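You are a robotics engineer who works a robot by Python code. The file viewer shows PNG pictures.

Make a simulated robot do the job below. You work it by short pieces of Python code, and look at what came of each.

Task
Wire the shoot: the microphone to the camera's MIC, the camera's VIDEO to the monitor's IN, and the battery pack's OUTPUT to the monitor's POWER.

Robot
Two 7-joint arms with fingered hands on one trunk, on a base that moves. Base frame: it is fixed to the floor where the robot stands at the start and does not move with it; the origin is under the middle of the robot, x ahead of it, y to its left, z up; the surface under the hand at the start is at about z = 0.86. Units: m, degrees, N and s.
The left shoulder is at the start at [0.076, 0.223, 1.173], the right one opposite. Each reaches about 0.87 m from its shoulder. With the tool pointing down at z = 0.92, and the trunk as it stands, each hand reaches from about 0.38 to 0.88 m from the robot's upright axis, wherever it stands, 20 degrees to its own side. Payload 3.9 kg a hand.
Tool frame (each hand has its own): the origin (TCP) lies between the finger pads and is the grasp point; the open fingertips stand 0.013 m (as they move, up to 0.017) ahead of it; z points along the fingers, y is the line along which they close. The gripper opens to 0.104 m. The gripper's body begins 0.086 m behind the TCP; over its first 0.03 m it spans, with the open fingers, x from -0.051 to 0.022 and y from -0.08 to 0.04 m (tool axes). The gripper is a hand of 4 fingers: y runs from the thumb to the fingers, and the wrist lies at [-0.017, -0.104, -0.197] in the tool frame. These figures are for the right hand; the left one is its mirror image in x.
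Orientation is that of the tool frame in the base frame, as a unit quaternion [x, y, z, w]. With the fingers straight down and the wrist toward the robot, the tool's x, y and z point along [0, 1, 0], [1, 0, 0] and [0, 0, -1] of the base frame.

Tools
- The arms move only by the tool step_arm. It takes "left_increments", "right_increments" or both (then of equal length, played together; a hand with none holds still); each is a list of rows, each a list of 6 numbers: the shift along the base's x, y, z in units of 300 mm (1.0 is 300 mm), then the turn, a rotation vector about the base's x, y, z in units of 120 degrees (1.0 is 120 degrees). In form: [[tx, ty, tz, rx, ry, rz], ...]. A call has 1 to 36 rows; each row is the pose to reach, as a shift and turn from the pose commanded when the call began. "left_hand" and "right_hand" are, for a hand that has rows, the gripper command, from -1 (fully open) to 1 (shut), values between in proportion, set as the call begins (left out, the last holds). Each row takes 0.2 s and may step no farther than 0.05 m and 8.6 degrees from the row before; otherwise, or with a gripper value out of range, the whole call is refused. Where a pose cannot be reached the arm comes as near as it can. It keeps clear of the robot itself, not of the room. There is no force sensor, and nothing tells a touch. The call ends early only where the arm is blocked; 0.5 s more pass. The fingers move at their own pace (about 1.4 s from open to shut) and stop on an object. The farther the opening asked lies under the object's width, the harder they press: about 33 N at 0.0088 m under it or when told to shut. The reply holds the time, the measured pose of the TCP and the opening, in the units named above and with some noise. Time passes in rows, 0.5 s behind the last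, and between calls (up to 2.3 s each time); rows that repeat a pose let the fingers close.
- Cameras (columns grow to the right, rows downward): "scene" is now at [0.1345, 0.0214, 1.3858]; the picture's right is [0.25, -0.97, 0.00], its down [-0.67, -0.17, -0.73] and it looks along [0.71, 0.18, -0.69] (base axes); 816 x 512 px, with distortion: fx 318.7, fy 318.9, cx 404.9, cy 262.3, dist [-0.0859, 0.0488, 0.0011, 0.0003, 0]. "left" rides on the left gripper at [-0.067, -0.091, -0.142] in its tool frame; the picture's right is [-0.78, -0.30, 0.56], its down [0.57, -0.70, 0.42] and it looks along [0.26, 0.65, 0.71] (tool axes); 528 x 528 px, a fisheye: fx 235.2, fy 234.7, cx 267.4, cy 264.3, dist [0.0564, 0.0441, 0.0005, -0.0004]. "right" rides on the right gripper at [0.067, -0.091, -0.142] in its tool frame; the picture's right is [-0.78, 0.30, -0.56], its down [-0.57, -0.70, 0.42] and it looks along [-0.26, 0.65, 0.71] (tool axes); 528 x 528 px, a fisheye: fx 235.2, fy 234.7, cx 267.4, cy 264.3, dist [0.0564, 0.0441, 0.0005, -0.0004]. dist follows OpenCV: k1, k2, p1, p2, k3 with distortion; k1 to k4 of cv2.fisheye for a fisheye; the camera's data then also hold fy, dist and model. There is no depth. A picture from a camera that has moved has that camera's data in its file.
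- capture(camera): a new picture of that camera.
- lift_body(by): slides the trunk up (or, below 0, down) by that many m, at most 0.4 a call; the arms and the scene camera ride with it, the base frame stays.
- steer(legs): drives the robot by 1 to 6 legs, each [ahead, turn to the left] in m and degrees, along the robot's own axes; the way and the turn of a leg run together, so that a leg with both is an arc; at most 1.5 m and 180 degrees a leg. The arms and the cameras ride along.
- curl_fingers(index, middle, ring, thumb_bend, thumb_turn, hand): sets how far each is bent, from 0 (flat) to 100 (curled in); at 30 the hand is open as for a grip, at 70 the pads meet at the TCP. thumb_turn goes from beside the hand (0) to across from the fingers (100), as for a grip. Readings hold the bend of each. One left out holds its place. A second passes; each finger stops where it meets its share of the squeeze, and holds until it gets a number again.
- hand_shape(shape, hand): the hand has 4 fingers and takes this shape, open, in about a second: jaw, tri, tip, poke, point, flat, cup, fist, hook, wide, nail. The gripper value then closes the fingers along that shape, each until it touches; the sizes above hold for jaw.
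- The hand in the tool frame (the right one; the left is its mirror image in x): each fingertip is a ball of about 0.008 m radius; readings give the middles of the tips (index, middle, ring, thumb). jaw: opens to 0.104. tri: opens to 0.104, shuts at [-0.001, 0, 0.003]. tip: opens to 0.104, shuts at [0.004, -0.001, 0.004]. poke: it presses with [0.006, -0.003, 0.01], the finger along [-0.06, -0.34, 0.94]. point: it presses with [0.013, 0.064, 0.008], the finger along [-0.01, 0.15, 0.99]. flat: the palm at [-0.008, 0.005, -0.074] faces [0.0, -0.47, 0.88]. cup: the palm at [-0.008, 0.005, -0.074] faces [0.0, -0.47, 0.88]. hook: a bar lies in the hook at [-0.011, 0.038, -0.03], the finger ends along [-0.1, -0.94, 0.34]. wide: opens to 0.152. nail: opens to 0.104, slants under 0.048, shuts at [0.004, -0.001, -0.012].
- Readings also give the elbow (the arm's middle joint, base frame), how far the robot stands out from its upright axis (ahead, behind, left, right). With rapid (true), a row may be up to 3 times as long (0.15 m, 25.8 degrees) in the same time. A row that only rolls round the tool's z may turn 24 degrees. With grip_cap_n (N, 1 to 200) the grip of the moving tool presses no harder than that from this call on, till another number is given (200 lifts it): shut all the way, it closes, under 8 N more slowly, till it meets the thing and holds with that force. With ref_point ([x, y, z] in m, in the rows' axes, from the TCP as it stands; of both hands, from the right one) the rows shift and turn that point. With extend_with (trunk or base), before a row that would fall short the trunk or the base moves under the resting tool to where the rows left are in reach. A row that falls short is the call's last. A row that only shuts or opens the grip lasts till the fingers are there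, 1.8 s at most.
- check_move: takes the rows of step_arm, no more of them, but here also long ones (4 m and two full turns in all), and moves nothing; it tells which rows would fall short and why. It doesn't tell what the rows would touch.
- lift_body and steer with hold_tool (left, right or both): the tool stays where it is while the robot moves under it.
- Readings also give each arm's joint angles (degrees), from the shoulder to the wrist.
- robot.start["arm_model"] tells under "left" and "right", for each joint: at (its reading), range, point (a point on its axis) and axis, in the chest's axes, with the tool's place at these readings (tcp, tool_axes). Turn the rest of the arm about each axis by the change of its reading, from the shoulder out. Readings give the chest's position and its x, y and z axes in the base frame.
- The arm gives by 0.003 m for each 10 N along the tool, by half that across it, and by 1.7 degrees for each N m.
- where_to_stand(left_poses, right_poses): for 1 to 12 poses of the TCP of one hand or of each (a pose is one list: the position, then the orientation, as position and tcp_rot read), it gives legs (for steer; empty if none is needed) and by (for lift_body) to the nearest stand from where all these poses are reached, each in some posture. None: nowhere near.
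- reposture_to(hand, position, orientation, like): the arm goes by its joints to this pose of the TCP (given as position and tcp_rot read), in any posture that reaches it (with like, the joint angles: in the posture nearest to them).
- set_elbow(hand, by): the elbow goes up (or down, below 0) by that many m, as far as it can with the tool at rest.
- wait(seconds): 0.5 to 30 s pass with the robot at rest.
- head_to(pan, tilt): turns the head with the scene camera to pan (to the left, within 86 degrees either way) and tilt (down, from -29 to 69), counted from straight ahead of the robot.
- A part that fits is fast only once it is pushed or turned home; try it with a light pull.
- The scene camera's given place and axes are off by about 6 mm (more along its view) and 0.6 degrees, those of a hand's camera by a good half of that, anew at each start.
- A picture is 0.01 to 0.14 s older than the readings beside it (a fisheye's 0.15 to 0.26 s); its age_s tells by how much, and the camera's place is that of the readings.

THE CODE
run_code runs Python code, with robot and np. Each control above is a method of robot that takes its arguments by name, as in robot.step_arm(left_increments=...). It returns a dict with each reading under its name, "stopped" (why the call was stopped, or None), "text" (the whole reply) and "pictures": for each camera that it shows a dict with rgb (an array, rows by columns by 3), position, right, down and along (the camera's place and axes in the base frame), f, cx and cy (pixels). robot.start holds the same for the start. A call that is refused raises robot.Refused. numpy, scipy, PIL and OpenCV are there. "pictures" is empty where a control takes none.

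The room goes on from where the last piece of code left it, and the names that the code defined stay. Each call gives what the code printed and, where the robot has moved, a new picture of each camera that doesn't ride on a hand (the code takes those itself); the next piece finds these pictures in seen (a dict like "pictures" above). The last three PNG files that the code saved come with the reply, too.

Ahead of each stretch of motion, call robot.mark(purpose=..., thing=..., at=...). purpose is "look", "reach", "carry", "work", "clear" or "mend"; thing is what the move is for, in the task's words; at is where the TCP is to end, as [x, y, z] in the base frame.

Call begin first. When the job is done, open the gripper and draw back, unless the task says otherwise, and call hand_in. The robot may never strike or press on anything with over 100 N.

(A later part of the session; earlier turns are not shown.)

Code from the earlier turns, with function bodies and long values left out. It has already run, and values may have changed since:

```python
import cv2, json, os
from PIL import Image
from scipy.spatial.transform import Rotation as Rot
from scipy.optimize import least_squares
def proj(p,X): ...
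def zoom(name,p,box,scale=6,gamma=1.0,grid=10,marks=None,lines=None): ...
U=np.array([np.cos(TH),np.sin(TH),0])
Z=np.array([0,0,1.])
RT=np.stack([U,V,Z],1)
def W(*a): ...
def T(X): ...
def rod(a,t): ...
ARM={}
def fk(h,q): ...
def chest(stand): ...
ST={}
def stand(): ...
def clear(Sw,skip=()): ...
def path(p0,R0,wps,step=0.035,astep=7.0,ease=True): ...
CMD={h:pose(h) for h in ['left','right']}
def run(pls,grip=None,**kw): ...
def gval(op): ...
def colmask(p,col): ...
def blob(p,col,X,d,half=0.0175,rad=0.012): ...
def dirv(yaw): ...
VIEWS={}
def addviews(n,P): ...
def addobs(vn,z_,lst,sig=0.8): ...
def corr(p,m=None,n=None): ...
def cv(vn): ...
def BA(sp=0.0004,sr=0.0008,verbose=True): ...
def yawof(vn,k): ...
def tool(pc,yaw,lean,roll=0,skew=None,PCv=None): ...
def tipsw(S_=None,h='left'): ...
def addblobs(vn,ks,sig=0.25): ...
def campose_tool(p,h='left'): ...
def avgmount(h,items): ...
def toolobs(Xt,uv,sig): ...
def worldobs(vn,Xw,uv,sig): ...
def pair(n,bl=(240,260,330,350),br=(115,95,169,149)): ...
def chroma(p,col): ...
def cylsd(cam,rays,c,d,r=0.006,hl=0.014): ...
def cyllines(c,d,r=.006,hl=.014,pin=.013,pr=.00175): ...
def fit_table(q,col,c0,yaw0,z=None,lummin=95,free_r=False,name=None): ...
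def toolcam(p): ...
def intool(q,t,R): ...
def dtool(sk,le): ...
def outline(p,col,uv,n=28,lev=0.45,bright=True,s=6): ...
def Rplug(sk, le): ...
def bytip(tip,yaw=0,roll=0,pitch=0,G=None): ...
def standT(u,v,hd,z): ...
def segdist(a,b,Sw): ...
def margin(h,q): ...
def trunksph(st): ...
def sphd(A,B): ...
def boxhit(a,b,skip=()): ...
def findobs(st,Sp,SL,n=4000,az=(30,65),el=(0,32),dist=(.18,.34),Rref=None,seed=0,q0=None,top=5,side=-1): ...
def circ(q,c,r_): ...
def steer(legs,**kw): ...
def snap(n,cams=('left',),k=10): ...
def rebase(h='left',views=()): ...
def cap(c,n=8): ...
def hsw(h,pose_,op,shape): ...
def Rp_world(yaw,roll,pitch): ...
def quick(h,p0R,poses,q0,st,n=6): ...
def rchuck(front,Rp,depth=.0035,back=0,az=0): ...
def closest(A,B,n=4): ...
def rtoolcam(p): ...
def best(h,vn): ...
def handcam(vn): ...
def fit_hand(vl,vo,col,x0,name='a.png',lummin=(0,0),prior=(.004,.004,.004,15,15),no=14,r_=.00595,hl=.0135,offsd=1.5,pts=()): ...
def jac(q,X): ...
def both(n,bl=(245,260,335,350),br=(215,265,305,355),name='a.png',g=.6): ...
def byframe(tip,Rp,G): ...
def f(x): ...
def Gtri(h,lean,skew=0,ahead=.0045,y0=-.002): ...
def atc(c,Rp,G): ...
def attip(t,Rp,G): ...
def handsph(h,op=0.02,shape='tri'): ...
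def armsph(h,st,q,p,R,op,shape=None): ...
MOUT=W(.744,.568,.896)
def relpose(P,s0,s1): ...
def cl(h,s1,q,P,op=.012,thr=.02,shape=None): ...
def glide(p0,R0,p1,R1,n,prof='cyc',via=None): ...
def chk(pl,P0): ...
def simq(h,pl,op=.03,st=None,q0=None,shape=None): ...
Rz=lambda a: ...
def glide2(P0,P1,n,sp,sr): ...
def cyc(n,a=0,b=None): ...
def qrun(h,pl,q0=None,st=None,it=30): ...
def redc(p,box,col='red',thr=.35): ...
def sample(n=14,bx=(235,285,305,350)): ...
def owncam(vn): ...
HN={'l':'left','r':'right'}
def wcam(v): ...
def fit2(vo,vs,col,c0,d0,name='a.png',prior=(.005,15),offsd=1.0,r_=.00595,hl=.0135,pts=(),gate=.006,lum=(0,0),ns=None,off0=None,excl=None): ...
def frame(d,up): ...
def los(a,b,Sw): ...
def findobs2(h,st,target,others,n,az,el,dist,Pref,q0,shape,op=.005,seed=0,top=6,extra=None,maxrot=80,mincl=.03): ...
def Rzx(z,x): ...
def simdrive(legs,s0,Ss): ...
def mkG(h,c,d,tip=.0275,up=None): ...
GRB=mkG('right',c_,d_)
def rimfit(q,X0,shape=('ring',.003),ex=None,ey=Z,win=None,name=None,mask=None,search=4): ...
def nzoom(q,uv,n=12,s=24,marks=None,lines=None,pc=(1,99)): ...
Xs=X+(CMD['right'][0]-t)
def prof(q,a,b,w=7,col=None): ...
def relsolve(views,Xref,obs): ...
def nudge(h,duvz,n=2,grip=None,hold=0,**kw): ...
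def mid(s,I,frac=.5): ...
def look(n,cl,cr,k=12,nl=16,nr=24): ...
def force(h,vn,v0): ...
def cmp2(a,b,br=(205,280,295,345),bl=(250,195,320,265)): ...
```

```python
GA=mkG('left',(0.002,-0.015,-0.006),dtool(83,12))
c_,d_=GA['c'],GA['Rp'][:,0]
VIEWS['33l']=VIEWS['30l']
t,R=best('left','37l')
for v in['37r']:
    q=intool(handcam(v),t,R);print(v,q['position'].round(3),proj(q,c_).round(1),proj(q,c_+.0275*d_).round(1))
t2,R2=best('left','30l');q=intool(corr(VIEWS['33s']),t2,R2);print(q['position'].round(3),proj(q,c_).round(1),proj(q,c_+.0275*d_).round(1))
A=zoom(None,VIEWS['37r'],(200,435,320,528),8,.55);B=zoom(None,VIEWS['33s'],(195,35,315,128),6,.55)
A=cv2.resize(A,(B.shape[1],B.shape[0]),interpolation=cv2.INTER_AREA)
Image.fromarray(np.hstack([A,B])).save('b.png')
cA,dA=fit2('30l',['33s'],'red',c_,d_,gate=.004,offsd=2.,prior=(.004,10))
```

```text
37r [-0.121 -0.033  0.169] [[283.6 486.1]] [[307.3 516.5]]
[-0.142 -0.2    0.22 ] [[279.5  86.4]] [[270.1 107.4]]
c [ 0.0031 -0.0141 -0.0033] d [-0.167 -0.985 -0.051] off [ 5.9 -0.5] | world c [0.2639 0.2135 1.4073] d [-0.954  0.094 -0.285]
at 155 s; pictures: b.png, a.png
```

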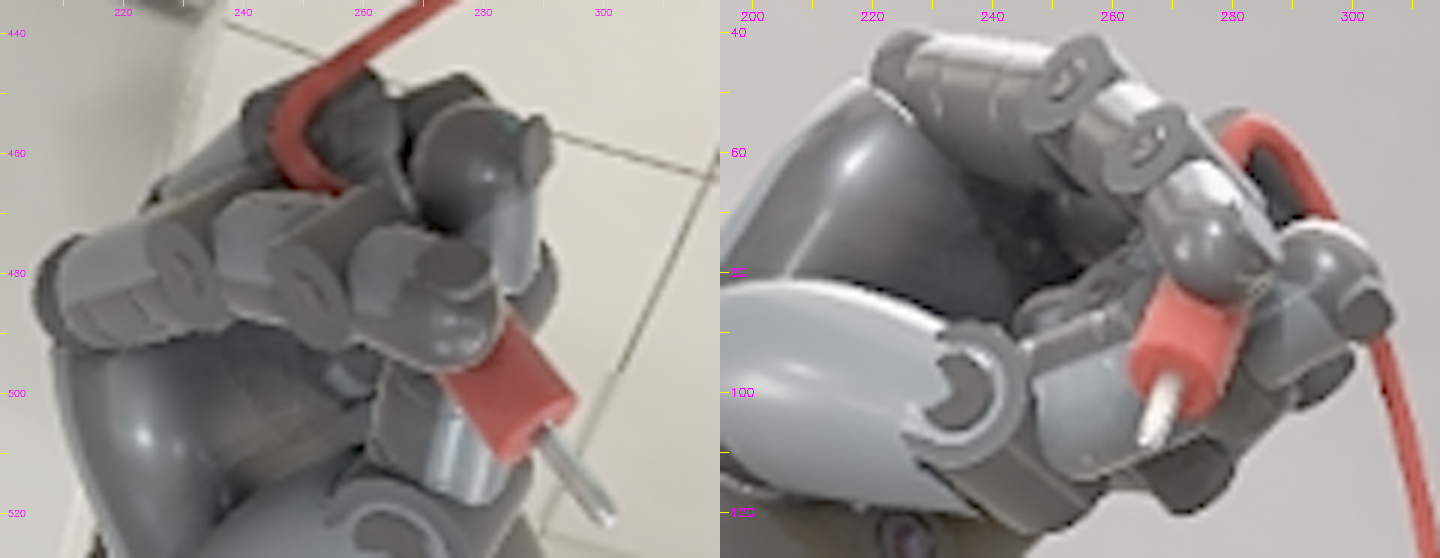

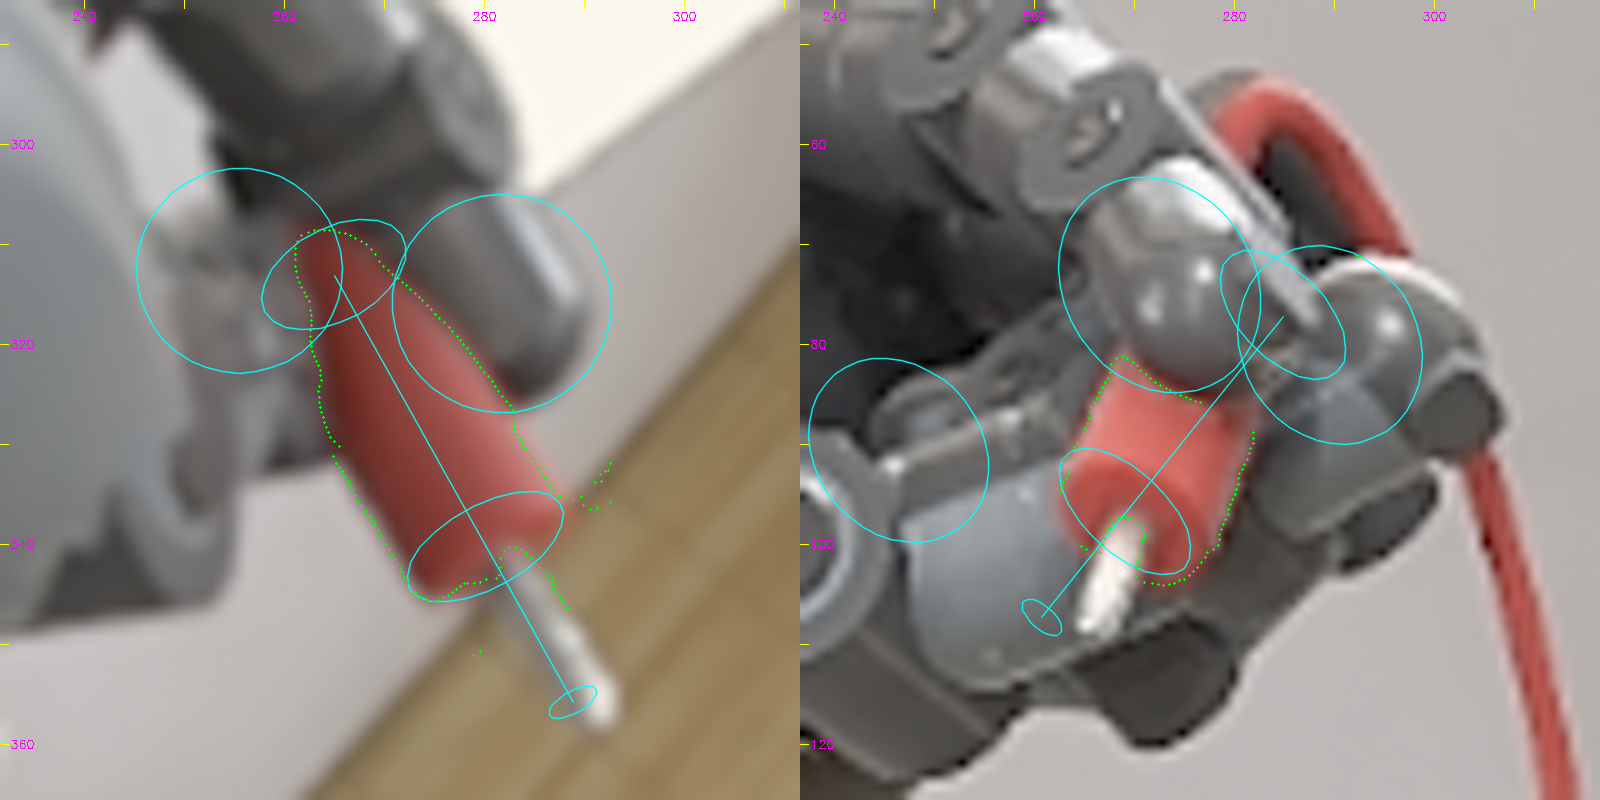

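```python
def fitpts(qs,obs,c0,d0,offsd=1.5,prior=(.006,20)):
    """obs: (cam idx, s along axis from body centre, uv)"""
    c0=np.array(c0,float);d0=np.array(d0,float);a=np.cross(d0,[.3,.5,.1]);a/=np.linalg.norm(a);b=np.cross(d0,a)
    dd=lambda x:(lambda v:v/np.linalg.norm(v))(d0+np.radians(x[3])*a+np.radians(x[4])*b)
    def f(x):
        r=[(x[:3]-c0)/prior[0],x[3:5]/prior[1],x[5:]/offsd]
        for i,s,uv in obs: r.append((proj(qs[i],x[:3]+s*dd(x))[0]-(x[3+2*i:5+2*i] if i else 0)-uv)/.5)
        return np.concatenate(r)
    x=least_squares(f,np.r_[c0,0,0,np.zeros(2*len(qs)-2)],x_scale=[1e-3]*3+[1]*(2*len(qs))).x
    print('c',x[:3].round(4),'d',dd(x).round(3),'off',x[5:].round(1),'res',(f(x)[3+2*len(qs):]*.5).round(1));return x[:3],dd(x),x[5:]
qs=[owncam('30l'),q,intool(handcam('37r'),t,R)]
cA,dA,off=fitpts(qs,[(0,.0135,(283.0,340.2)),(0,.0275,(291.6,357.6)),(1,.0135,(269.8,98)),(1,.0275,(266.2,108.3)),(2,.0135,(290.6,506.4)),(2,.0275,(301.3,521.4))],c_,d_)
Sm=np.array([(-.0063,-.0100,-.002,.008),(.012,.003,-.004,.008),(.012,-.016,-.019,.010),(.006,-.026,-.043,.014)])
ims=[]
for i,(qq,bx) in enumerate(zip(qs,[(220,280,310,370),(225,45,315,135),(230,438,320,528)])):
    o=off[2*i-2:2*i] if i else 0
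    ims.append(zoom(None,qq,bx,6,.55,lines=[proj(qq,l)-o for l in cyllines(cA,dA,hl=.0135,pin=.014)]+[circ(qq,s_[:3],s_[3])-o for s_ in Sm]))
Image.fromarray(np.hstack(ims)).save('a.png')
```

```text
c [-0.0008 -0.016  -0.0094] d [-0.081 -0.977  0.196] off [-0.7 -1.5  1.7 -0.6] res [-1.  -0.2  0.8  0.1  0.5 -0.7 -0.6  0.5 -1.  -0.5  1.2  0.5]
at 155 s; pictures: a.png
```

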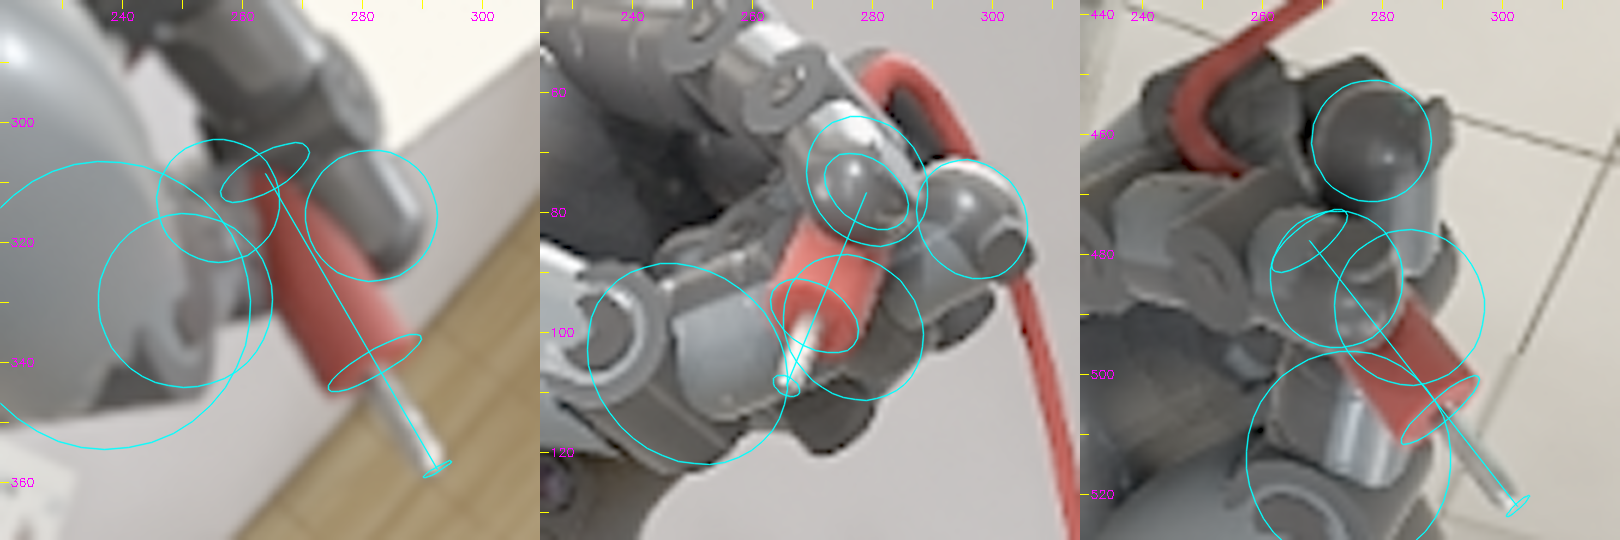

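```python
GA=mkG('left',cA,dA,tip=.028,up=np.array([np.cos(np.radians(22)),0,np.sin(np.radians(22))]))  # 'up' = where the right thumb goes
def chuckG(h,depth=.0045,az=0):
    # hand h holds the plug by its front; plug 'up' = thumb side (az=0)
    d=np.array([0,0,-1.]);up=rod(d,np.radians(az))@np.array([0,-1.,0]);sg=1 if h=='right' else -1
    return dict(c=np.array([-sg*.0015,-.001,.004+.0135-depth]),Rp=frame(d,up),tip=.028)
GC=chuckG('right');GC2=chuckG('right',az=0);GL=Gtri('left',35,skew=-1,ahead=.0038)
def scissor(P):
    S_=handsph('left',.002,'tip');S_[0]=(-.0063,-.010,-.002,.008);S_[1]=(-.007,.010,-.006,.009);S_[5]=(.012,.003,-.004,.008);S_[6]=(.012,-.016,-.019,.010);S_[7]=(.006,-.026,-.043,.014)
    return np.c_[S_[:,:3]@P[1].T+P[0],S_[:,3]]
Rp=Rp_world(-90,0,0);c=W(.4,.6,1.05)
print('phase1',closest(scissor(atc(c,Rp,GA)),hsw('right',atc(c,Rp,GC),.024,'tri')),closest(scissor(atc(c,Rp,GA)),hsw('right',atc(c,Rp,GC),.008,'tri')))
for az in(-20,-10,0,10,20): print('phase2',az,closest(hsw('left',atc(c,Rp,GL),.028,'tri'),hsw('right',atc(c,Rp,chuckG('right',az=az)),.006,'tri'),3),closest(hsw('left',atc(c,Rp,GL),.008,'tri'),hsw('right',atc(c,Rp,chuckG('right',az=az)),.006,'tri'),3))
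st=stand();ang=lambda A,B:np.degrees(Rot.from_matrix(A@B.T).magnitude())
Pm=attip(MOUT-.05*U,Rp_world(0,48,0),GL);rs=np.random.RandomState(0);cand=[]
for i in range(40000):
    R1=Rp_world(rs.uniform(-160,-50),rs.uniform(-180,180),rs.uniform(-10,60));R2=Rp_world(rs.uniform(-120,-40),rs.uniform(-60,70),rs.uniform(-20,60))
    L1,L2,Q1,Q2=R1@GA['Rp'].T,R2@GL['Rp'].T,R1@GC['Rp'].T,R2@GC2['Rp'].T
    cand.append((max(ang(CMD['left'][1],L1),ang(CMD['right'][1],Q1))+max(ang(L1,L2),ang(Q1,Q2))+.6*ang(L2,Pm[1]),R1,R2))
cand.sort(key=lambda a:a[0]);out=[]
for cost,R1,R2 in cand[:1500:3]:
    c=W(rs.uniform(.34,.50),rs.uniform(.50,.70),rs.uniform(1.0,1.15))
    PL1,PL2,PR1,PR2=atc(c,R1,GA),atc(c,R2,GL),atc(c,R1,GC),atc(c,R2,GC2)
    if min(v[0] for h,P in(('left',PL1),('left',PL2),('right',PR1),('right',PR2)) for v in clear(hsw(h,P,.03,'tri')).values())<.025: continue
    ok=True;qs_=[];mm=99
    for h,Ps in(('right',(PR1,PR2)),('left',(PL1,PL2))):
        q=ST[h+'_joint angles'];P0=CMD[h]
        for P in Ps:
            q,e,m=quick(h,P0,[P],q,st,6);P0=P;As=armsph(h,st,q,*P,.02,'tri');mm=min(mm,margin(h,q))
            if e>1e-3 or margin(h,q)<10 or min(v[0] for v in clear(As).values())<.025 or sphd(As[:-4],trunksph(st))<.03: ok=False;break
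            qs_.append(q.round())
        if not ok: break
    if ok: out.append((cost,c,R1,R2,qs_,mm))
print(len(out))
eul=lambda R:(Rot.from_matrix(RT.T@R).as_euler('ZYX',degrees=True)*[1,-1,-1]).round()
for o in out[:10]: print(round(o[0]),T(o[1]).round(2),'yaw,pitch,roll',eul(o[2]),eul(o[3]),'margin',round(o[5]),'\n   ',*o[4])
```

```text
phase1 [(6, 5, 1.7), (0, 10, 6.7), (7, 0, 8.2), (0, 5, 11.9)] [(6, 5, -1.1), (0, 10, 0.8), (7, 0, 6.0), (0, 5, 6.6)]
phase2 -20 [(0, 0, 3.8), (5, 5, 6.8), (10, 0, 8.5)] [(0, 0, -0.0), (5, 5, 0.2), (0, 5, 0.4)]
phase2 -10 [(0, 0, 6.3), (5, 10, 7.1), (0, 5, 7.4)] [(0, 5, -1.1), (5, 5, 1.1), (0, 0, 2.0)]
phase2 0 [(5, 10, 4.9), (0, 5, 5.7), (0, 0, 8.7)] [(0, 5, -2.6), (5, 5, 2.1), (5, 10, 2.2)]
phase2 10 [(5, 10, 2.8), (0, 5, 4.0), (5, 5, 10.8)] [(0, 5, -4.1), (5, 10, 0.9), (5, 5, 3.0)]
phase2 20 [(5, 10, 0.8), (0, 5, 2.4), (5, 5, 12.0)] [(0, 5, -5.4), (5, 10, -0.4), (5, 5, 3.9)]
0
at 155 s; pictures: none, as the robot has not moved
```

```python
def feas(h,P,P0=None,q0=None,st=None,op=.02,shape='tri',mm=10,mc=.025,n=6):
    st=st or stand();q,e,m=quick(h,P0 or CMD[h],[P],ST[h+'_joint angles'] if q0 is None else q0,st,n)
    if e>1e-3: return 'ik',q
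    if margin(h,q)<mm: return 'lim%d'%np.argmin(np.minimum(q-ARM[h]['rng'][:,0],ARM[h]['rng'][:,1]-q)),q
    As=armsph(h,st,q,*P,op,shape);c=clear(As);k=min(c,key=lambda k:c[k][0])
    if c[k][0]<mc: return k,q
    if sphd(As[:-4],trunksph(st))<.03: return 'trunk',q
    return None,q
from collections import Counter
import time;t0=time.time();why=Counter();o1=[]
while time.time()-t0<70:
    R1=Rp_world(rs.uniform(-170,-30),rs.uniform(-180,180),rs.uniform(-30,70));L1,Q1=R1@GA['Rp'].T,R1@GC['Rp'].T
    cost=max(ang(CMD['left'][1],L1),ang(CMD['right'][1],Q1))
    if cost>100: continue
    c=W(rs.uniform(.30,.52),rs.uniform(.42,.70),rs.uniform(1.0,1.22));PL1,PR1=atc(c,R1,GA),atc(c,R1,GC)
    if min(v[0] for h,P in(('left',PL1),('right',PR1)) for v in clear(hsw(h,P,.03,'tri')).values())<.025: continue
    w,qr_=feas('right',PR1,n=4)
    if w: why['R'+w]+=1;continue
    w,ql_=feas('left',PL1,n=4)
    if w: why['L'+w]+=1;continue
    o1.append((cost,c,R1,qr_,ql_))
print(why,len(o1));o1.sort(key=lambda a:a[0])
for o in o1[:20]: print(round(o[0]),T(o[1]).round(2),eul(o[2]),o[3].round(),o[4].round())
```

```text
Counter({'Lik': 1456, 'Rik': 865, 'Rlim5': 749, 'Rlim1': 459, 'Rtrunk': 121, 'Rlim4': 118, 'Rlim3': 37, 'Rcabinet': 18, 'Llim1': 1}) 0
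at 155 s; pictures: none, as the robot has not moved
```

```python
t0=time.time();o1=[];k=0
sh=W(-.032+.076,.3226+.223,1.3011-.0)
while time.time()-t0<60 and k<14:
    R1=Rp_world(rs.uniform(-170,-30),rs.uniform(-180,180),rs.uniform(-30,70));L1,Q1=R1@GA['Rp'].T,R1@GC['Rp'].T
    cost=max(ang(CMD['left'][1],L1),ang(CMD['right'][1],Q1))
    if cost>130: continue
    c=W(rs.uniform(.30,.52),rs.uniform(.42,.70),rs.uniform(1.0,1.22));PL1,PR1=atc(c,R1,GA),atc(c,R1,GC)
    if min(v[0] for h,P in(('left',PL1),('right',PR1)) for v in clear(hsw(h,P,.03,'tri')).values())<.025: continue
    w,qr_=feas('right',PR1,n=4)
    if w: continue
    w,ql_=feas('left',PL1,n=10);k+=1
    print(round(cost),T(c).round(2),eul(R1),'Lz',T(L1[:,2]).round(2),'Lx',T(L1[:,0]).round(2),'wr',T(PL1[0]+L1@[.017,-.104,-.197]).round(2),w,ql_.round(),'R',qr_.round())
c_,Rc=chest(st);print(T(fk('left',ST['left_joint angles'])[2]@Rc.T+c_).round(3))
```

```text
127 [0.34 0.57 1.15] [ -92.   55. -124.] Lz [ 0.15 -0.91 -0.39] Lx [-0.98 -0.08 -0.19] wr [0.28 0.7  1.3 ] ik [-12. 146. -39. 143.  50.  28. 171.] R [ 131.   27.  -99.  118. -144.   40.  -35.]
97 [0.42 0.49 1.11] [-70.  33. -67.] Lz [-0.47 -0.75 -0.46] Lx [-0.82  0.18  0.54] wr [0.52 0.57 1.27] ik [ 119.   62. -131.  101.  154.  -79.  110.] R [ 117.   41. -117.  105.  -98.    4.  -58.]
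97 [0.39 0.49 1.13] [-73.  34. -64.] Lz [-0.55 -0.72 -0.43] Lx [-0.78  0.27  0.56] wr [0.51 0.57 1.28] ik [ 123.   64. -133.  106.  155.  -82.  107.] R [  85.   49.  -79.  114. -114.   39.  -58.]
113 [0.43 0.62 1.05] [-140.   23.  -72.] Lz [-0.77  0.18 -0.61] Lx [-0.24  0.8   0.55] wr [0.52 0.55 1.23] ik [  83.   26. -146.    3.  -12.  106.  171.] R [  95.  -13.  -88.   73. -147.   94.   20.]
91 [0.41 0.6  1.16] [-77.  46. -59.] Lz [-0.65 -0.71 -0.27] Lx [-0.73  0.47  0.49] wr [0.54 0.69 1.29] ik [  83.   56. -146.   26.  -27.  114.  171.] R [  71.    9.  -48.   91. -134.   83.  -70.]
113 [0.49 0.46 1.2 ] [-108.   25.  -59.] Lz [-0.88 -0.16 -0.45] Lx [-0.46  0.57  0.68] wr [0.64 0.43 1.35] ik [  96.   21. -146.    3.  -53.  114.  171.] R [  70.   41.  -52.  114. -134.   72.  -30.]
108 [0.32 0.65 1.04] [-36.  36. -24.] Lz [-0.43 -0.9   0.1 ] Lx [-0.55  0.35  0.76] wr [0.45 0.8  1.09] ik [  57.   61. -146.   35.  -20.  114.  171.] R [  58.  -11.  -46.   63. -126.   85.  -95.]
111 [0.33 0.58 1.05] [-65.  23. -55.] Lz [-0.59 -0.69 -0.42] Lx [-0.67  0.13  0.73] wr [0.47 0.65 1.19] ik [ 113.   70. -141.  108.  145.  -83.  107.] R [ 105.   23. -104.  104. -142.   17.   -2.]
119 [0.45 0.48 1.16] [-128.   57. -144.] Lz [-0.1  -0.95 -0.29] Lx [-0.91  0.2  -0.36] wr [0.41 0.64 1.29] ik [ 127.   94. -135.  127.  139.  -36.   91.] R [ 116.   39.  -94.  120. -143.   61.  -54.]
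115 [0.39 0.7  1.13] [-37.  21. -52.] Lz [-0.23 -0.89 -0.38] Lx [-0.61 -0.18  0.78] wr [0.49 0.83 1.26] ik [ 116.   81. -143.   85.  156. -104.  112.] R [  73.   -9.  -49.   40.  -85.   62. -133.]
124 [0.35 0.52 1.21] [-154.   20.   50.] Lz [-0.    0.33  0.95] Lx [ 0.59 -0.77  0.27] wr [0.29 0.4  1.05] lim1 [-31. -22. -33. 120.  18.  58. 124.] R [  49.    3.  -40.  121. -144.   92.   89.]
111 [0.4  0.6  1.17] [-93.  16. -69.] Lz [-0.7  -0.34 -0.63] Lx [-0.71  0.3   0.63] wr [0.52 0.59 1.34] ik [ -65.  146.   63.   95.  127. -109.  103.] R [ 107.   26.  -90.  109. -149.   48.   12.]
127 [0.46 0.6  1.22] [-159.   38. -173.] Lz [-0.11 -0.96 -0.26] Lx [-0.62  0.27 -0.74] wr [0.4  0.77 1.31] lim6 [-18. 141. -20. 113.  35.  51. 169.] R [ 128.    6.  -93.   95. -148.   85.  -55.]
91 [0.46 0.53 1.13] [-103.   35.  -79.] Lz [-0.66 -0.5  -0.56] Lx [-0.74  0.55  0.39] wr [0.56 0.57 1.31] ik [ 123.   56. -135.   93.  146.  -82.   84.] R [  92.   34.  -80.  110. -142.   61.  -25.]
[[ 0.04   0.474  1.302]
 [ 0.033  0.543  1.304]
 [ 0.017  0.625  1.281]
 [-0.002  0.814  1.205]
 [ 0.057  0.844  1.113]
 [ 0.247  0.855  0.968]
 [ 0.264  0.804  0.956]]
at 155 s; pictures: none, as the robot has not moved
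```

```python
def GAaz(a): return mkG('left',cA,dA,tip=.028,up=np.array([np.cos(np.radians(a)),0,np.sin(np.radians(a))]))
Rp=Rp_world(-90,0,0);c=W(.4,.6,1.05)
for a in range(-180,180,15):
    g=GAaz(a);print(a,closest(scissor(atc(c,Rp,g)),hsw('right',atc(c,Rp,chuckG('right',.004)),.022,'tri'),2),closest(scissor(atc(c,Rp,g)),hsw('right',atc(c,Rp,chuckG('right',.004)),.006,'tri'),2))
```

```text
-180 [(6, 10, -3.5), (0, 5, 3.5)] [(6, 10, -5.6), (0, 5, 0.1)]
-165 [(6, 10, -1.7), (0, 5, 5.4)] [(6, 10, -5.1), (0, 5, 1.2)]
-150 [(6, 10, 1.1), (0, 5, 7.3)] [(6, 10, -3.5), (0, 5, 2.5)]
-135 [(6, 10, 4.3), (0, 0, 7.4)] [(6, 10, -1.2), (0, 0, 1.8)]
-120 [(0, 0, 5.4), (7, 5, 6.2)] [(0, 0, 0.5), (6, 10, 1.4)]
-105 [(7, 5, 2.0), (0, 0, 3.9)] [(0, 0, -0.5), (6, 5, 3.9)]
-90 [(7, 5, -1.5), (0, 0, 2.9)] [(0, 0, -0.8), (6, 5, 2.0)]
-75 [(7, 5, -3.3), (6, 5, 0.8)] [(0, 0, -0.4), (6, 5, 0.1)]
-60 [(7, 5, -2.9), (6, 5, -1.7)] [(6, 5, -1.5), (0, 0, 0.6)]
-45 [(6, 5, -3.6), (7, 5, -0.4)] [(6, 5, -2.8), (0, 10, -0.4)]
-30 [(6, 5, -4.4), (0, 10, 2.0)] [(6, 5, -3.5), (0, 10, -1.3)]
-15 [(6, 5, -3.8), (0, 10, 2.4)] [(6, 5, -3.5), (0, 10, -1.6)]
0 [(6, 5, -2.1), (0, 10, 3.6)] [(6, 5, -2.8), (0, 10, -1.2)]
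15 [(6, 5, 0.3), (0, 10, 5.3)] [(6, 5, -1.5), (0, 10, -0.1)]
30 [(6, 5, 3.0), (7, 0, 5.1)] [(6, 5, 0.1), (0, 10, 1.4)]
45 [(7, 0, -0.1), (6, 5, 5.9)] [(7, 0, 1.7), (6, 5, 1.9)]
60 [(7, 0, -4.4), (7, 1, 4.4)] [(6, 0, 0.3), (7, 0, 0.3)]
75 [(7, 0, -6.4), (7, 1, 1.7)] [(6, 0, -2.0), (7, 0, 0.5)]
90 [(7, 0, -5.1), (6, 0, -0.5)] [(6, 0, -3.7), (0, 5, 0.7)]
105 [(7, 10, -3.3), (6, 0, -2.5)] [(6, 0, -4.5), (0, 5, -0.4)]
120 [(7, 10, -6.5), (6, 0, -3.1)] [(6, 0, -4.1), (0, 5, -1.2)]
135 [(7, 10, -6.3), (6, 0, -2.1)] [(6, 0, -2.6), (0, 5, -1.5)]
150 [(7, 10, -3.0), (6, 10, -2.8)] [(6, 10, -3.0), (0, 5, -1.4)]
165 [(6, 10, -4.0), (7, 10, 1.9)] [(6, 10, -4.8), (0, 5, -0.8)]
at 155 s; pictures: none, as the robot has not moved
```

```python
GC=chuckG('right',.004)
t0=time.time();why=Counter();o1=[]
while time.time()-t0<100:
    a=[35,-115][rs.randint(2)];g=GAaz(a)
    R1=Rp_world(rs.uniform(-200,-30),rs.uniform(-180,180),rs.uniform(-50,80));L1,Q1=R1@g['Rp'].T,R1@GC['Rp'].T
    cost=max(ang(CMD['left'][1],L1),ang(CMD['right'][1],Q1))
    if cost>125: continue
    c=W(rs.uniform(.30,.52),rs.uniform(.36,.66),rs.uniform(.97,1.2));PL1,PR1=atc(c,R1,g),atc(c,R1,GC)
    wl=T(PL1[0]+L1@[.017,-.104,-.197]);dl=np.linalg.norm(wl-[.033,.543,1.3])
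    if not .3<dl<.56 or (wl-[.033,.543,1.3])@T(L1@[-.076,.465,.88])/dl<-.45: continue
    if min(v[0] for h,P in(('left',PL1),('right',PR1)) for v in clear(hsw(h,P,.03,'tri')).values())<.025: continue
    w,qr_=feas('right',PR1,n=4,mm=8)
    if w: why['R'+w]+=1;continue
    w,ql_=feas('left',PL1,n=6,mm=6)
    if w: why['L'+w]+=1;continue
    o1.append((cost,c,R1,qr_,ql_,a))
print(why,len(o1));o1.sort(key=lambda a:a[0])
for o in o1[:25]: print(round(o[0]),o[5],T(o[1]).round(2),eul(o[2]),o[3].round(),o[4].round())
```

```text
Counter({'Rik': 2216, 'Rlim5': 1346, 'Lik': 1054, 'Rlim1': 518, 'Llim1': 276, 'Rlim4': 268, 'Rtrunk': 210, 'Ltrunk': 126, 'Rlim3': 52, 'Llim6': 40, 'Llim0': 12, 'Rcabinet': 10, 'Llim2': 6, 'Llim3': 5, 'Rcamhandle': 3, 'Llim5': 2, 'Rbat': 2, 'Rlim2': 1, 'Lcam': 1}) 142
31 -115 [0.45 0.56 1.06] [-157.   28.  -69.] [  92.  -12.  -81.   67. -143.  106.   21.] [-18.  60. -18. 108.  -5.  26. 162.]
37 -115 [0.45 0.64 1.08] [-139.   34.  -41.] [  85.  -15.  -63.   58. -144.   93.   12.] [-32.  95.  -8. 115.  15.  16. 165.]
39 -115 [0.45 0.63 1.1 ] [-143.   24.  -39.] [  86.  -10.  -68.   69. -145.   93.   26.] [-39.  93.   2. 117.   6.  14. 164.]
39 -115 [0.44 0.57 1.1 ] [-141.   36.  -59.] [  87.   -1.  -70.   81. -142.  104.    8.] [-31.  69.  -8. 127.   6.   2. 163.]
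40 -115 [0.45 0.6  1.13] [-141.   33.  -21.] [  79.   -7.  -50.   72. -141.  101.   23.] [-19. 138. -20. 123.  37.  26. 163.]
42 -115 [0.52 0.54 1.14] [-152.   30.  -79.] [  97.    1.  -78.   75. -144.  102.    3.] [-10.  51. -16. 113.  -0.   9. 163.]
42 -115 [0.38 0.39 1.  ] [-139.   29.  -57.] [  85.   24.  -97.  121. -146.   96.   40.] [-28.  31. -34. 120. -40.  -8. 160.]
44 -115 [0.51 0.58 1.18] [-152.    8.  -49.] [  98.   -2.  -74.   74. -147.   95.   36.] [ -9.  86. -13. 112.  -3.  15. 163.]
44 -115 [0.39 0.64 1.08] [-141.   18.  -46.] [  90.  -14.  -76.   74. -147.   95.   36.] [-52.  71.  11. 121. -11.  16. 162.]
44 -115 [0.43 0.62 1.09] [-135.   25.  -35.] [  80.   -4.  -66.   79. -145.   92.   24.] [-53.  93.  13. 125.   6.   4. 165.]
44 -115 [0.45 0.6  1.02] [-137.   22.  -35.] [  79.   -3.  -76.   76. -146.   83.   31.] [-21.  84. -20. 116.  -4.   3. 164.]
44 -115 [0.51 0.59 1.16] [-134.   31.  -48.] [  86.    2.  -59.   75. -143.   94.   -1.] [-19.  89.  -7. 126.  21.  -7. 165.]
47 -115 [0.44 0.59 1.04] [-149.   11.  -31.] [  85.   -6.  -83.   78. -148.   87.   57.] [-21.  87. -17. 115. -16.  10. 162.]
48 -115 [0.52 0.38 1.13] [-170.   -2.  -43.] [  95.   20.  -91.  102. -146.  104.   69.] [ 35.  70. -57. 108. -23.   7. 164.]
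48 -115 [0.46 0.56 1.1 ] [-147.   11.  -29.] [  84.    5.  -75.   90. -147.   89.   51.] [-14. 101. -19. 123.  -3.   2. 164.]
49 -115 [0.4  0.59 1.05] [-131.   22.  -36.] [  78.    4.  -76.   93. -146.   88.   31.] [-44.  78.  -2. 131.  -7.  -8. 163.]
49 -115 [0.49 0.62 1.05] [-136.   28.  -65.] [  91.   -8.  -81.   66. -147.   85.    8.] [-21.  50. -10. 108.  -8.   9. 161.]
49 -115 [0.41 0.62 1.11] [-131.   37.  -58.] [  88.   -7.  -67.   77. -143.  100.    0.] [-47.  63.   6. 132.   6.   0. 163.]
49 -115 [0.44 0.59 1.1 ] [-134.   18.  -44.] [  86.    3.  -75.   89. -146.   88.   29.] [-38.  75.   1. 128.  -7.  -5. 162.]
49 -115 [0.46 0.51 1.18] [-160.    4.  -32.] [  93.    9.  -72.   98. -144.  105.   61.] [-18. 108.  -4. 127.  -1.   8. 163.]
49 -115 [0.46 0.57 1.13] [-141.   12.  -34.] [  85.    8.  -72.   93. -147.   89.   41.] [-36.  96.   4. 128.   0.  -4. 163.]
49 -115 [0.49 0.57 1.1 ] [-144.   33.  -79.] [  95.   -1.  -81.   77. -145.   96.    1.] [-19.  40. -12. 114.  -7.   7. 161.]
50 -115 [0.4  0.57 1.04] [-131.   23.  -26.] [  72.    6.  -73.   95. -145.   86.   33.] [-44.  93.  -2. 132.   0. -12. 164.]
50 -115 [0.46 0.58 1.08] [-139.   34.  -72.] [  91.   -2.  -79.   80. -145.   96.    3.] [-28.  42. -10. 119.  -8.   5. 161.]
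51 -115 [0.42 0.63 1.01] [-124.   36.  -46.] [  78.   -8.  -74.   70. -145.   84.    3.] [-36.  62.  -9. 119.  -1.  -2. 163.]
at 155 s; pictures: none, as the robot has not moved
```

```python
g=GAaz(-115);c1=W(.44,.60,1.08);R1=Rp_world(-136,-48,28);PL1,PR1=atc(c1,R1,g),atc(c1,R1,GC)
w,qR1=feas('right',PR1);print(w,qR1.round());w,qL1=feas('left',PL1,mm=6);print(w,qL1.round())
GC2=chuckG('right',.004,az=-20);GL=Gtri('left',35,skew=-1,ahead=.005)
t0=time.time();why=Counter();o2=[]
while time.time()-t0<60:
    R2=Rp_world(rs.uniform(-150,-30),rs.uniform(-90,90),rs.uniform(-40,70));L2,Q2=R2@GL['Rp'].T,R2@GC2['Rp'].T
    cost=max(ang(PL1[1],L2),ang(PR1[1],Q2))+.6*ang(L2,Pm[1])
    if cost>130: continue
    c=c1+W(rs.uniform(-.06,.06),rs.uniform(-.06,.05),rs.uniform(-.05,.05));PL2,PR2=atc(c,R2,GL),atc(c,R2,GC2)
    if min(v[0] for h,P in(('left',PL2),('right',PR2)) for v in clear(hsw(h,P,.03,'tri')).values())<.025: continue
    w,qr_=feas('right',PR2,PR1,qR1,n=4,mm=10)
    if w: why['R'+w]+=1;continue
    w,ql_=feas('left',PL2,PL1,qL1,n=6,mm=7)
    if w: why['L'+w]+=1;continue
    o2.append((cost,c,R2,qr_,ql_,ang(PL1[1],L2),ang(PR1[1],Q2),ang(L2,Pm[1])))
print(why,len(o2));o2.sort(key=lambda a:a[0])
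for o in o2[:14]: print(round(o[0]),np.round(o[5:]),T(o[1]).round(2),eul(o[2]),o[3].round(),o[4].round())
```

```text
None [  84.   -3.  -72.   80. -145.   94.   17.]
None [-35.  75.  -4. 124.   1.   2. 163.]
Counter({'Rik': 1358, 'Rlim1': 993, 'Rlim5': 800, 'Ltrunk': 404, 'Lik': 171, 'Llim6': 139, 'Llim1': 87, 'Ltable': 56, 'Llim0': 45, 'Llim3': 32, 'Rlim3': 15, 'Llim2': 1}) 1590
94 [41. 40. 89.] [0.4  0.6  1.08] [-89.  43.   3.] [  63.   -3.  -46.   79. -137.   99.  -31.] [-27.  59.   1. 102. -32.  51. 159.]
95 [40. 41. 90.] [0.41 0.62 1.04] [-90.  46.  -2.] [  67.   -8.  -50.   67. -139.   93.  -36.] [-20.  45.   4.  90. -39.  59. 156.]
95 [41. 41. 89.] [0.45 0.62 1.09] [-88.  40.  -5.] [  67.   -6.  -42.   67. -139.   90.  -45.] [-19.  56.   2.  96. -34.  47. 158.]
95 [41. 40. 90.] [0.39 0.57 1.1 ] [-90.  47.   2.] [  67.   -1.  -47.   83. -133.  105.  -28.] [-29.  57.   2. 107. -30.  49. 159.]
95 [40. 41. 89.] [0.5  0.59 1.12] [-88.  43.  -4.] [  72.   -3.  -37.   63. -138.   94.  -51.] [-10.  63.  -7.  97. -26.  39. 160.]
95 [41. 40. 89.] [0.46 0.6  1.11] [-89.  39.   4.] [  67.   -5.  -38.   67. -137.   95.  -41.] [-13.  71.  -8.  97. -23.  46. 160.]
95 [38. 43. 87.] [0.39 0.55 1.11] [-86.  41.  -1.] [  60.    6.  -44.   93. -133.  101.  -36.] [-35.  59.   5. 118. -33.  35. 160.]
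96 [41. 41. 91.] [0.38 0.61 1.08] [-92.  51.  -4.] [  73.   -8.  -51.   71. -136.  102.  -31.] [-27.  45.   7.  98. -35.  59. 157.]
96 [38. 43. 88.] [0.4  0.61 1.06] [-87.  49.   4.] [  68.   -7.  -48.   70. -136.  101.  -34.] [-26.  53.   1.  98. -31.  54. 158.]
96 [38. 44. 86.] [0.46 0.59 1.08] [-84.  39.   7.] [  63.   -4.  -37.   68. -137.   96.  -46.] [-15.  71. -11. 100. -23.  40. 160.]
96 [42. 40. 90.] [0.43 0.6  1.1 ] [-90.  39.  -1.] [  64.   -2.  -43.   77. -138.   95.  -37.] [-23.  63.   2. 102. -31.  46. 159.]
96 [40. 42. 89.] [0.48 0.63 1.06] [-88.  44.  -8.] [  71.   -7.  -44.   58. -140.   86.  -50.] [-12.  46.   2.  88. -40.  51. 157.]
96 [41. 40. 91.] [0.42 0.61 1.1 ] [-91.  44.  -6.] [  69.   -4.  -46.   74. -138.   96.  -38.] [-23.  53.   5. 100. -34.  50. 158.]
96 [39. 44. 86.] [0.43 0.59 1.1 ] [-84.  36.   5.] [  60.   -3.  -38.   76. -136.   95.  -43.] [-26.  72.  -0. 107. -26.  38. 160.]
at 155 s; pictures: none, as the robot has not moved
```

```python
c1=W(.435,.60,1.085);PL1,PR1=atc(c1,R1,g),atc(c1,R1,GC)
p,R=CMD['right'];p=p+W(.001,0,0);upw=R@GRB['Rp'][:,2]
w1=(p+.022*upw-.004*U,R);w2=(p+.05*upw-.03*U+.03*Z,R);pre=(PR1[0]-.04*PR1[1][:,2],PR1[1])
plR=[(p,R),(p,R)]+path(p,R,[w1,w2,pre],step=.022)
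nL=len(plR);plL=[CMD['left']]*4+glide(*CMD['left'],*PL1,nL-4,'trap',via=W(-.01,.035,.01))
print(chk(plL,CMD['left']),chk(plR,CMD['right']))
SL,qL=simq('left',plL,.004);SR,qR=simq('right',plR,.026)
print(np.round([sphd(a,b) for a,b in zip(SL,SR)],3))
pf=Xs+W(0,0,-.002)
print(np.round([segdist(pf-.002*U,pf-.035*U,b).min()-.006 for b in SR],3))
```

```text
(np.float64(0.026), np.float64(4.5)) (np.float64(0.02), np.float64(2.2))
left 16 rows err 0.0001 margin 10 q [-37.  75.  -2. 125.   2.   2. 162.] elbow [-0.04  0.82  1.24] {}
right 16 rows err 0.0001 margin 15 q [  85.    1.  -71.   90. -142.  100.   21.] elbow [0.33 0.2  1.28] {'cam': (0.005, 0, 0), 'table': (0.011, 0, 10)}
[0.09  0.09  0.099 0.114 0.12  0.125 0.128 0.126 0.121 0.11  0.094 0.076
 0.058 0.041 0.032 0.027]
[0.006 0.006 0.009 0.017 0.03  0.046 0.061 0.076 0.091 0.106 0.121 0.135
 0.15  0.164 0.17  0.173]
at 155 s; pictures: none, as the robot has not moved
```

```python
robot.mark(purpose='clear',thing='red audio plug in the camera\'s MIC',at=w2[0].tolist())
r=run({'right':plR[:8]},{'right':gval(.025)})
robot.mark(purpose='mend',thing='red audio lead, plug for the microphone (regrip)',at=pre[0].tolist())
plR=path(*CMD['right'],[pre],step=.025);plL=glide(*CMD['left'],*PL1,10,'trap',via=W(-.01,.035,.01));print(chk(plL,CMD['left']),len(plR))
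r=run({'right':plR,'left':plL});print(ST['right_fingertips'],ST['left_fingertips'])
snap('46',('right','left','scene'),10)
Image.fromarray(np.hstack([VIEWS['46l']['rgb'],VIEWS['46r']['rgb']])).resize((1584,792),Image.BICUBIC).save('b.png')
both('46',(245,270,365,390),(205,255,325,375))
```

```text
right t 157.1 uvz [0.3776 0.4944 0.9956] err mm [-1.  -2.9  0.1] rot err [ 0.11  0.04 -0.02] open 0.0243 q [74.9, 8.7, -81.8, 98.4, -141.7, 94.3, 37.0] elbow [0.33 0.15 1.23] chest z 1.3012
["right joints allow a turn about the tool's z of: [200.0, -80.0]"]
(np.float64(0.032), np.float64(5.6)) 8
right t 159.4 uvz [0.4026 0.5669 1.11  ] err mm [ 0.3  0.8 -0.5] rot err [ 0.29  0.24 -0.33] open 0.0243 q [93.8, 3.1, -76.3, 89.2, -132.7, 94.1, 26.8] elbow [0.33 0.2  1.32] chest z 1.3025
left t 159.4 uvz [0.4508 0.5994 1.0764] err mm [-0.3  0.5  0.6] rot err [ 0.02  0.08 -0.1 ] open 0.0026 q [-37.8, 75.4, -1.4, 127.5, 13.1, -0.1, 151.2] elbow [-0.04  0.82  1.25] chest z 1.3025
["left joints allow a turn about the tool's z of: [360.0, -20.0]", "right joints allow a turn about the tool's z of: [210.0, -50.0]"]
[[0.0084, 0.0199, 0.0038], [-0.0111, 0.02, 0.0039], [-0.0304, -0.0068, -0.0529], [-0.0001, -0.022, 0.0028]] [[-0.0063, -0.0103, -0.0018], [0.0109, -0.0026, -0.0565], [0.03, -0.0032, -0.0644], [0.012, 0.0032, -0.0045]]
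at 159 s; pictures: scene, b.png, a.png
```

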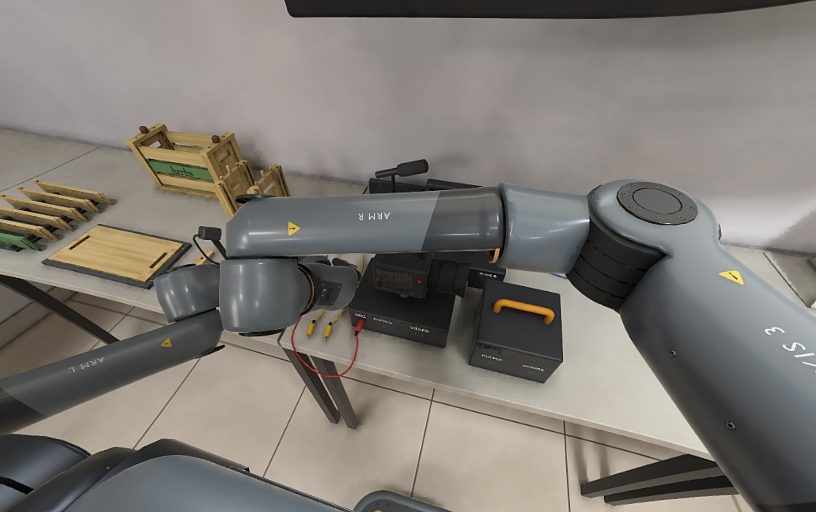

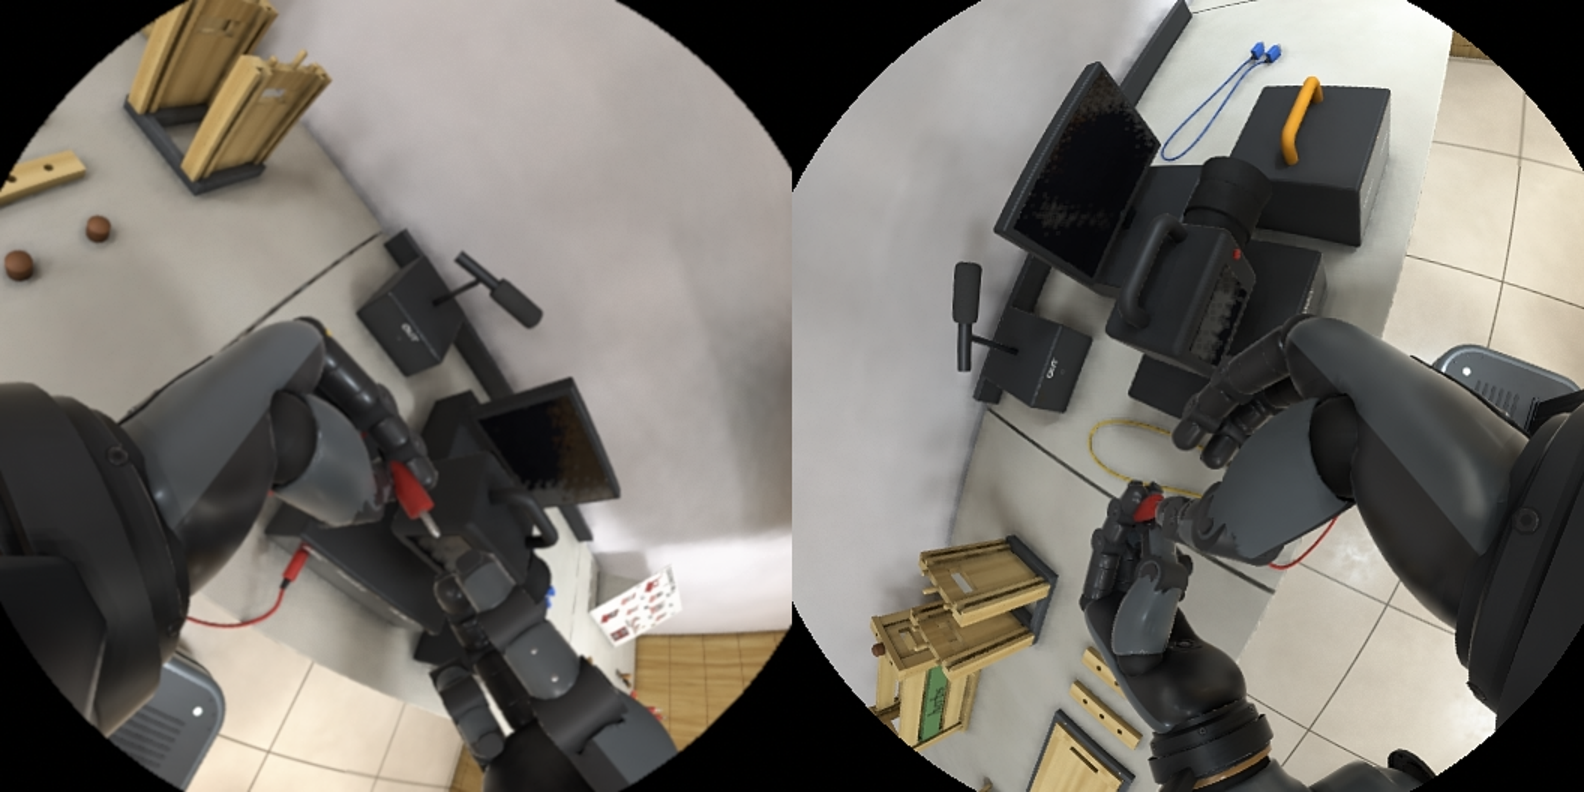

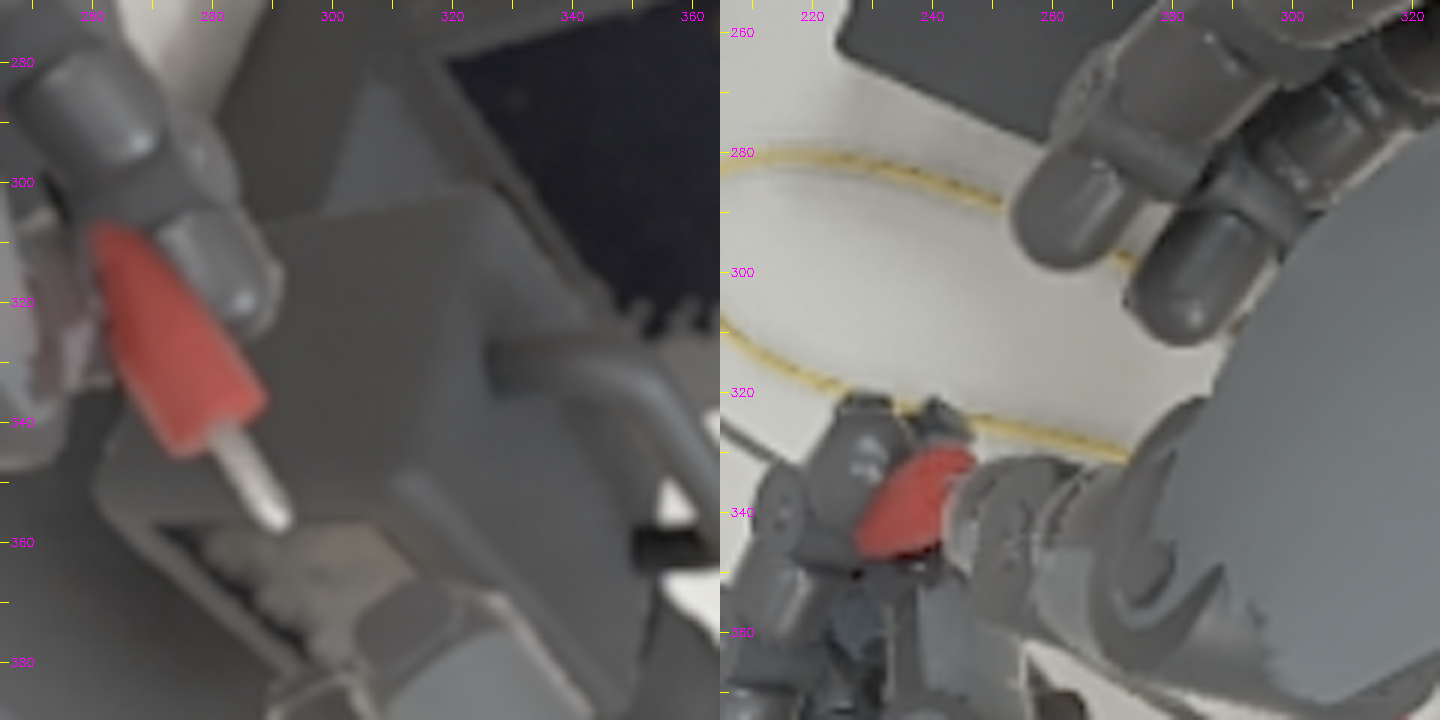

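```python
def overl(n,hold,Gh,col='red',bl=(245,290,345,400),br=(205,260,305,370),s=7,name='a.png',extra=None):
    ims=[]
    for c,bx in(('l',bl),('r',br)):
        h=HN[c];q=owncam(n+c);t,R=best(h,n+c);Ls=[]
        def tf(hh,X):
            t2,R2=best(hh,n+hh[0]);return X if hh==h else (X@R2.T+t2-t)@R
        for l in (cyllines(Gh['c'],Gh['Rp'][:,0],hl=.0135,pin=Gh['tip']-.0135) if extra is None else extra): Ls.append(proj(q,tf(hold,l)))
        for hh in('left','right'):
            for k,x in enumerate(VIEWS[n+c]['ST'][hh+'_fingertips']):
                if x[2]>-.03: Ls.append(circ(q,tf(hh,np.array(x)),.007))
        ims.append(zoom(None,q,bx,s,.55,lines=Ls))
    Image.fromarray(np.hstack(ims)).save(name)
overl('46','left',g,bl=(245,300,345,420),br=(205,270,305,390))
```

```text
at 159 s; pictures: a.png
```

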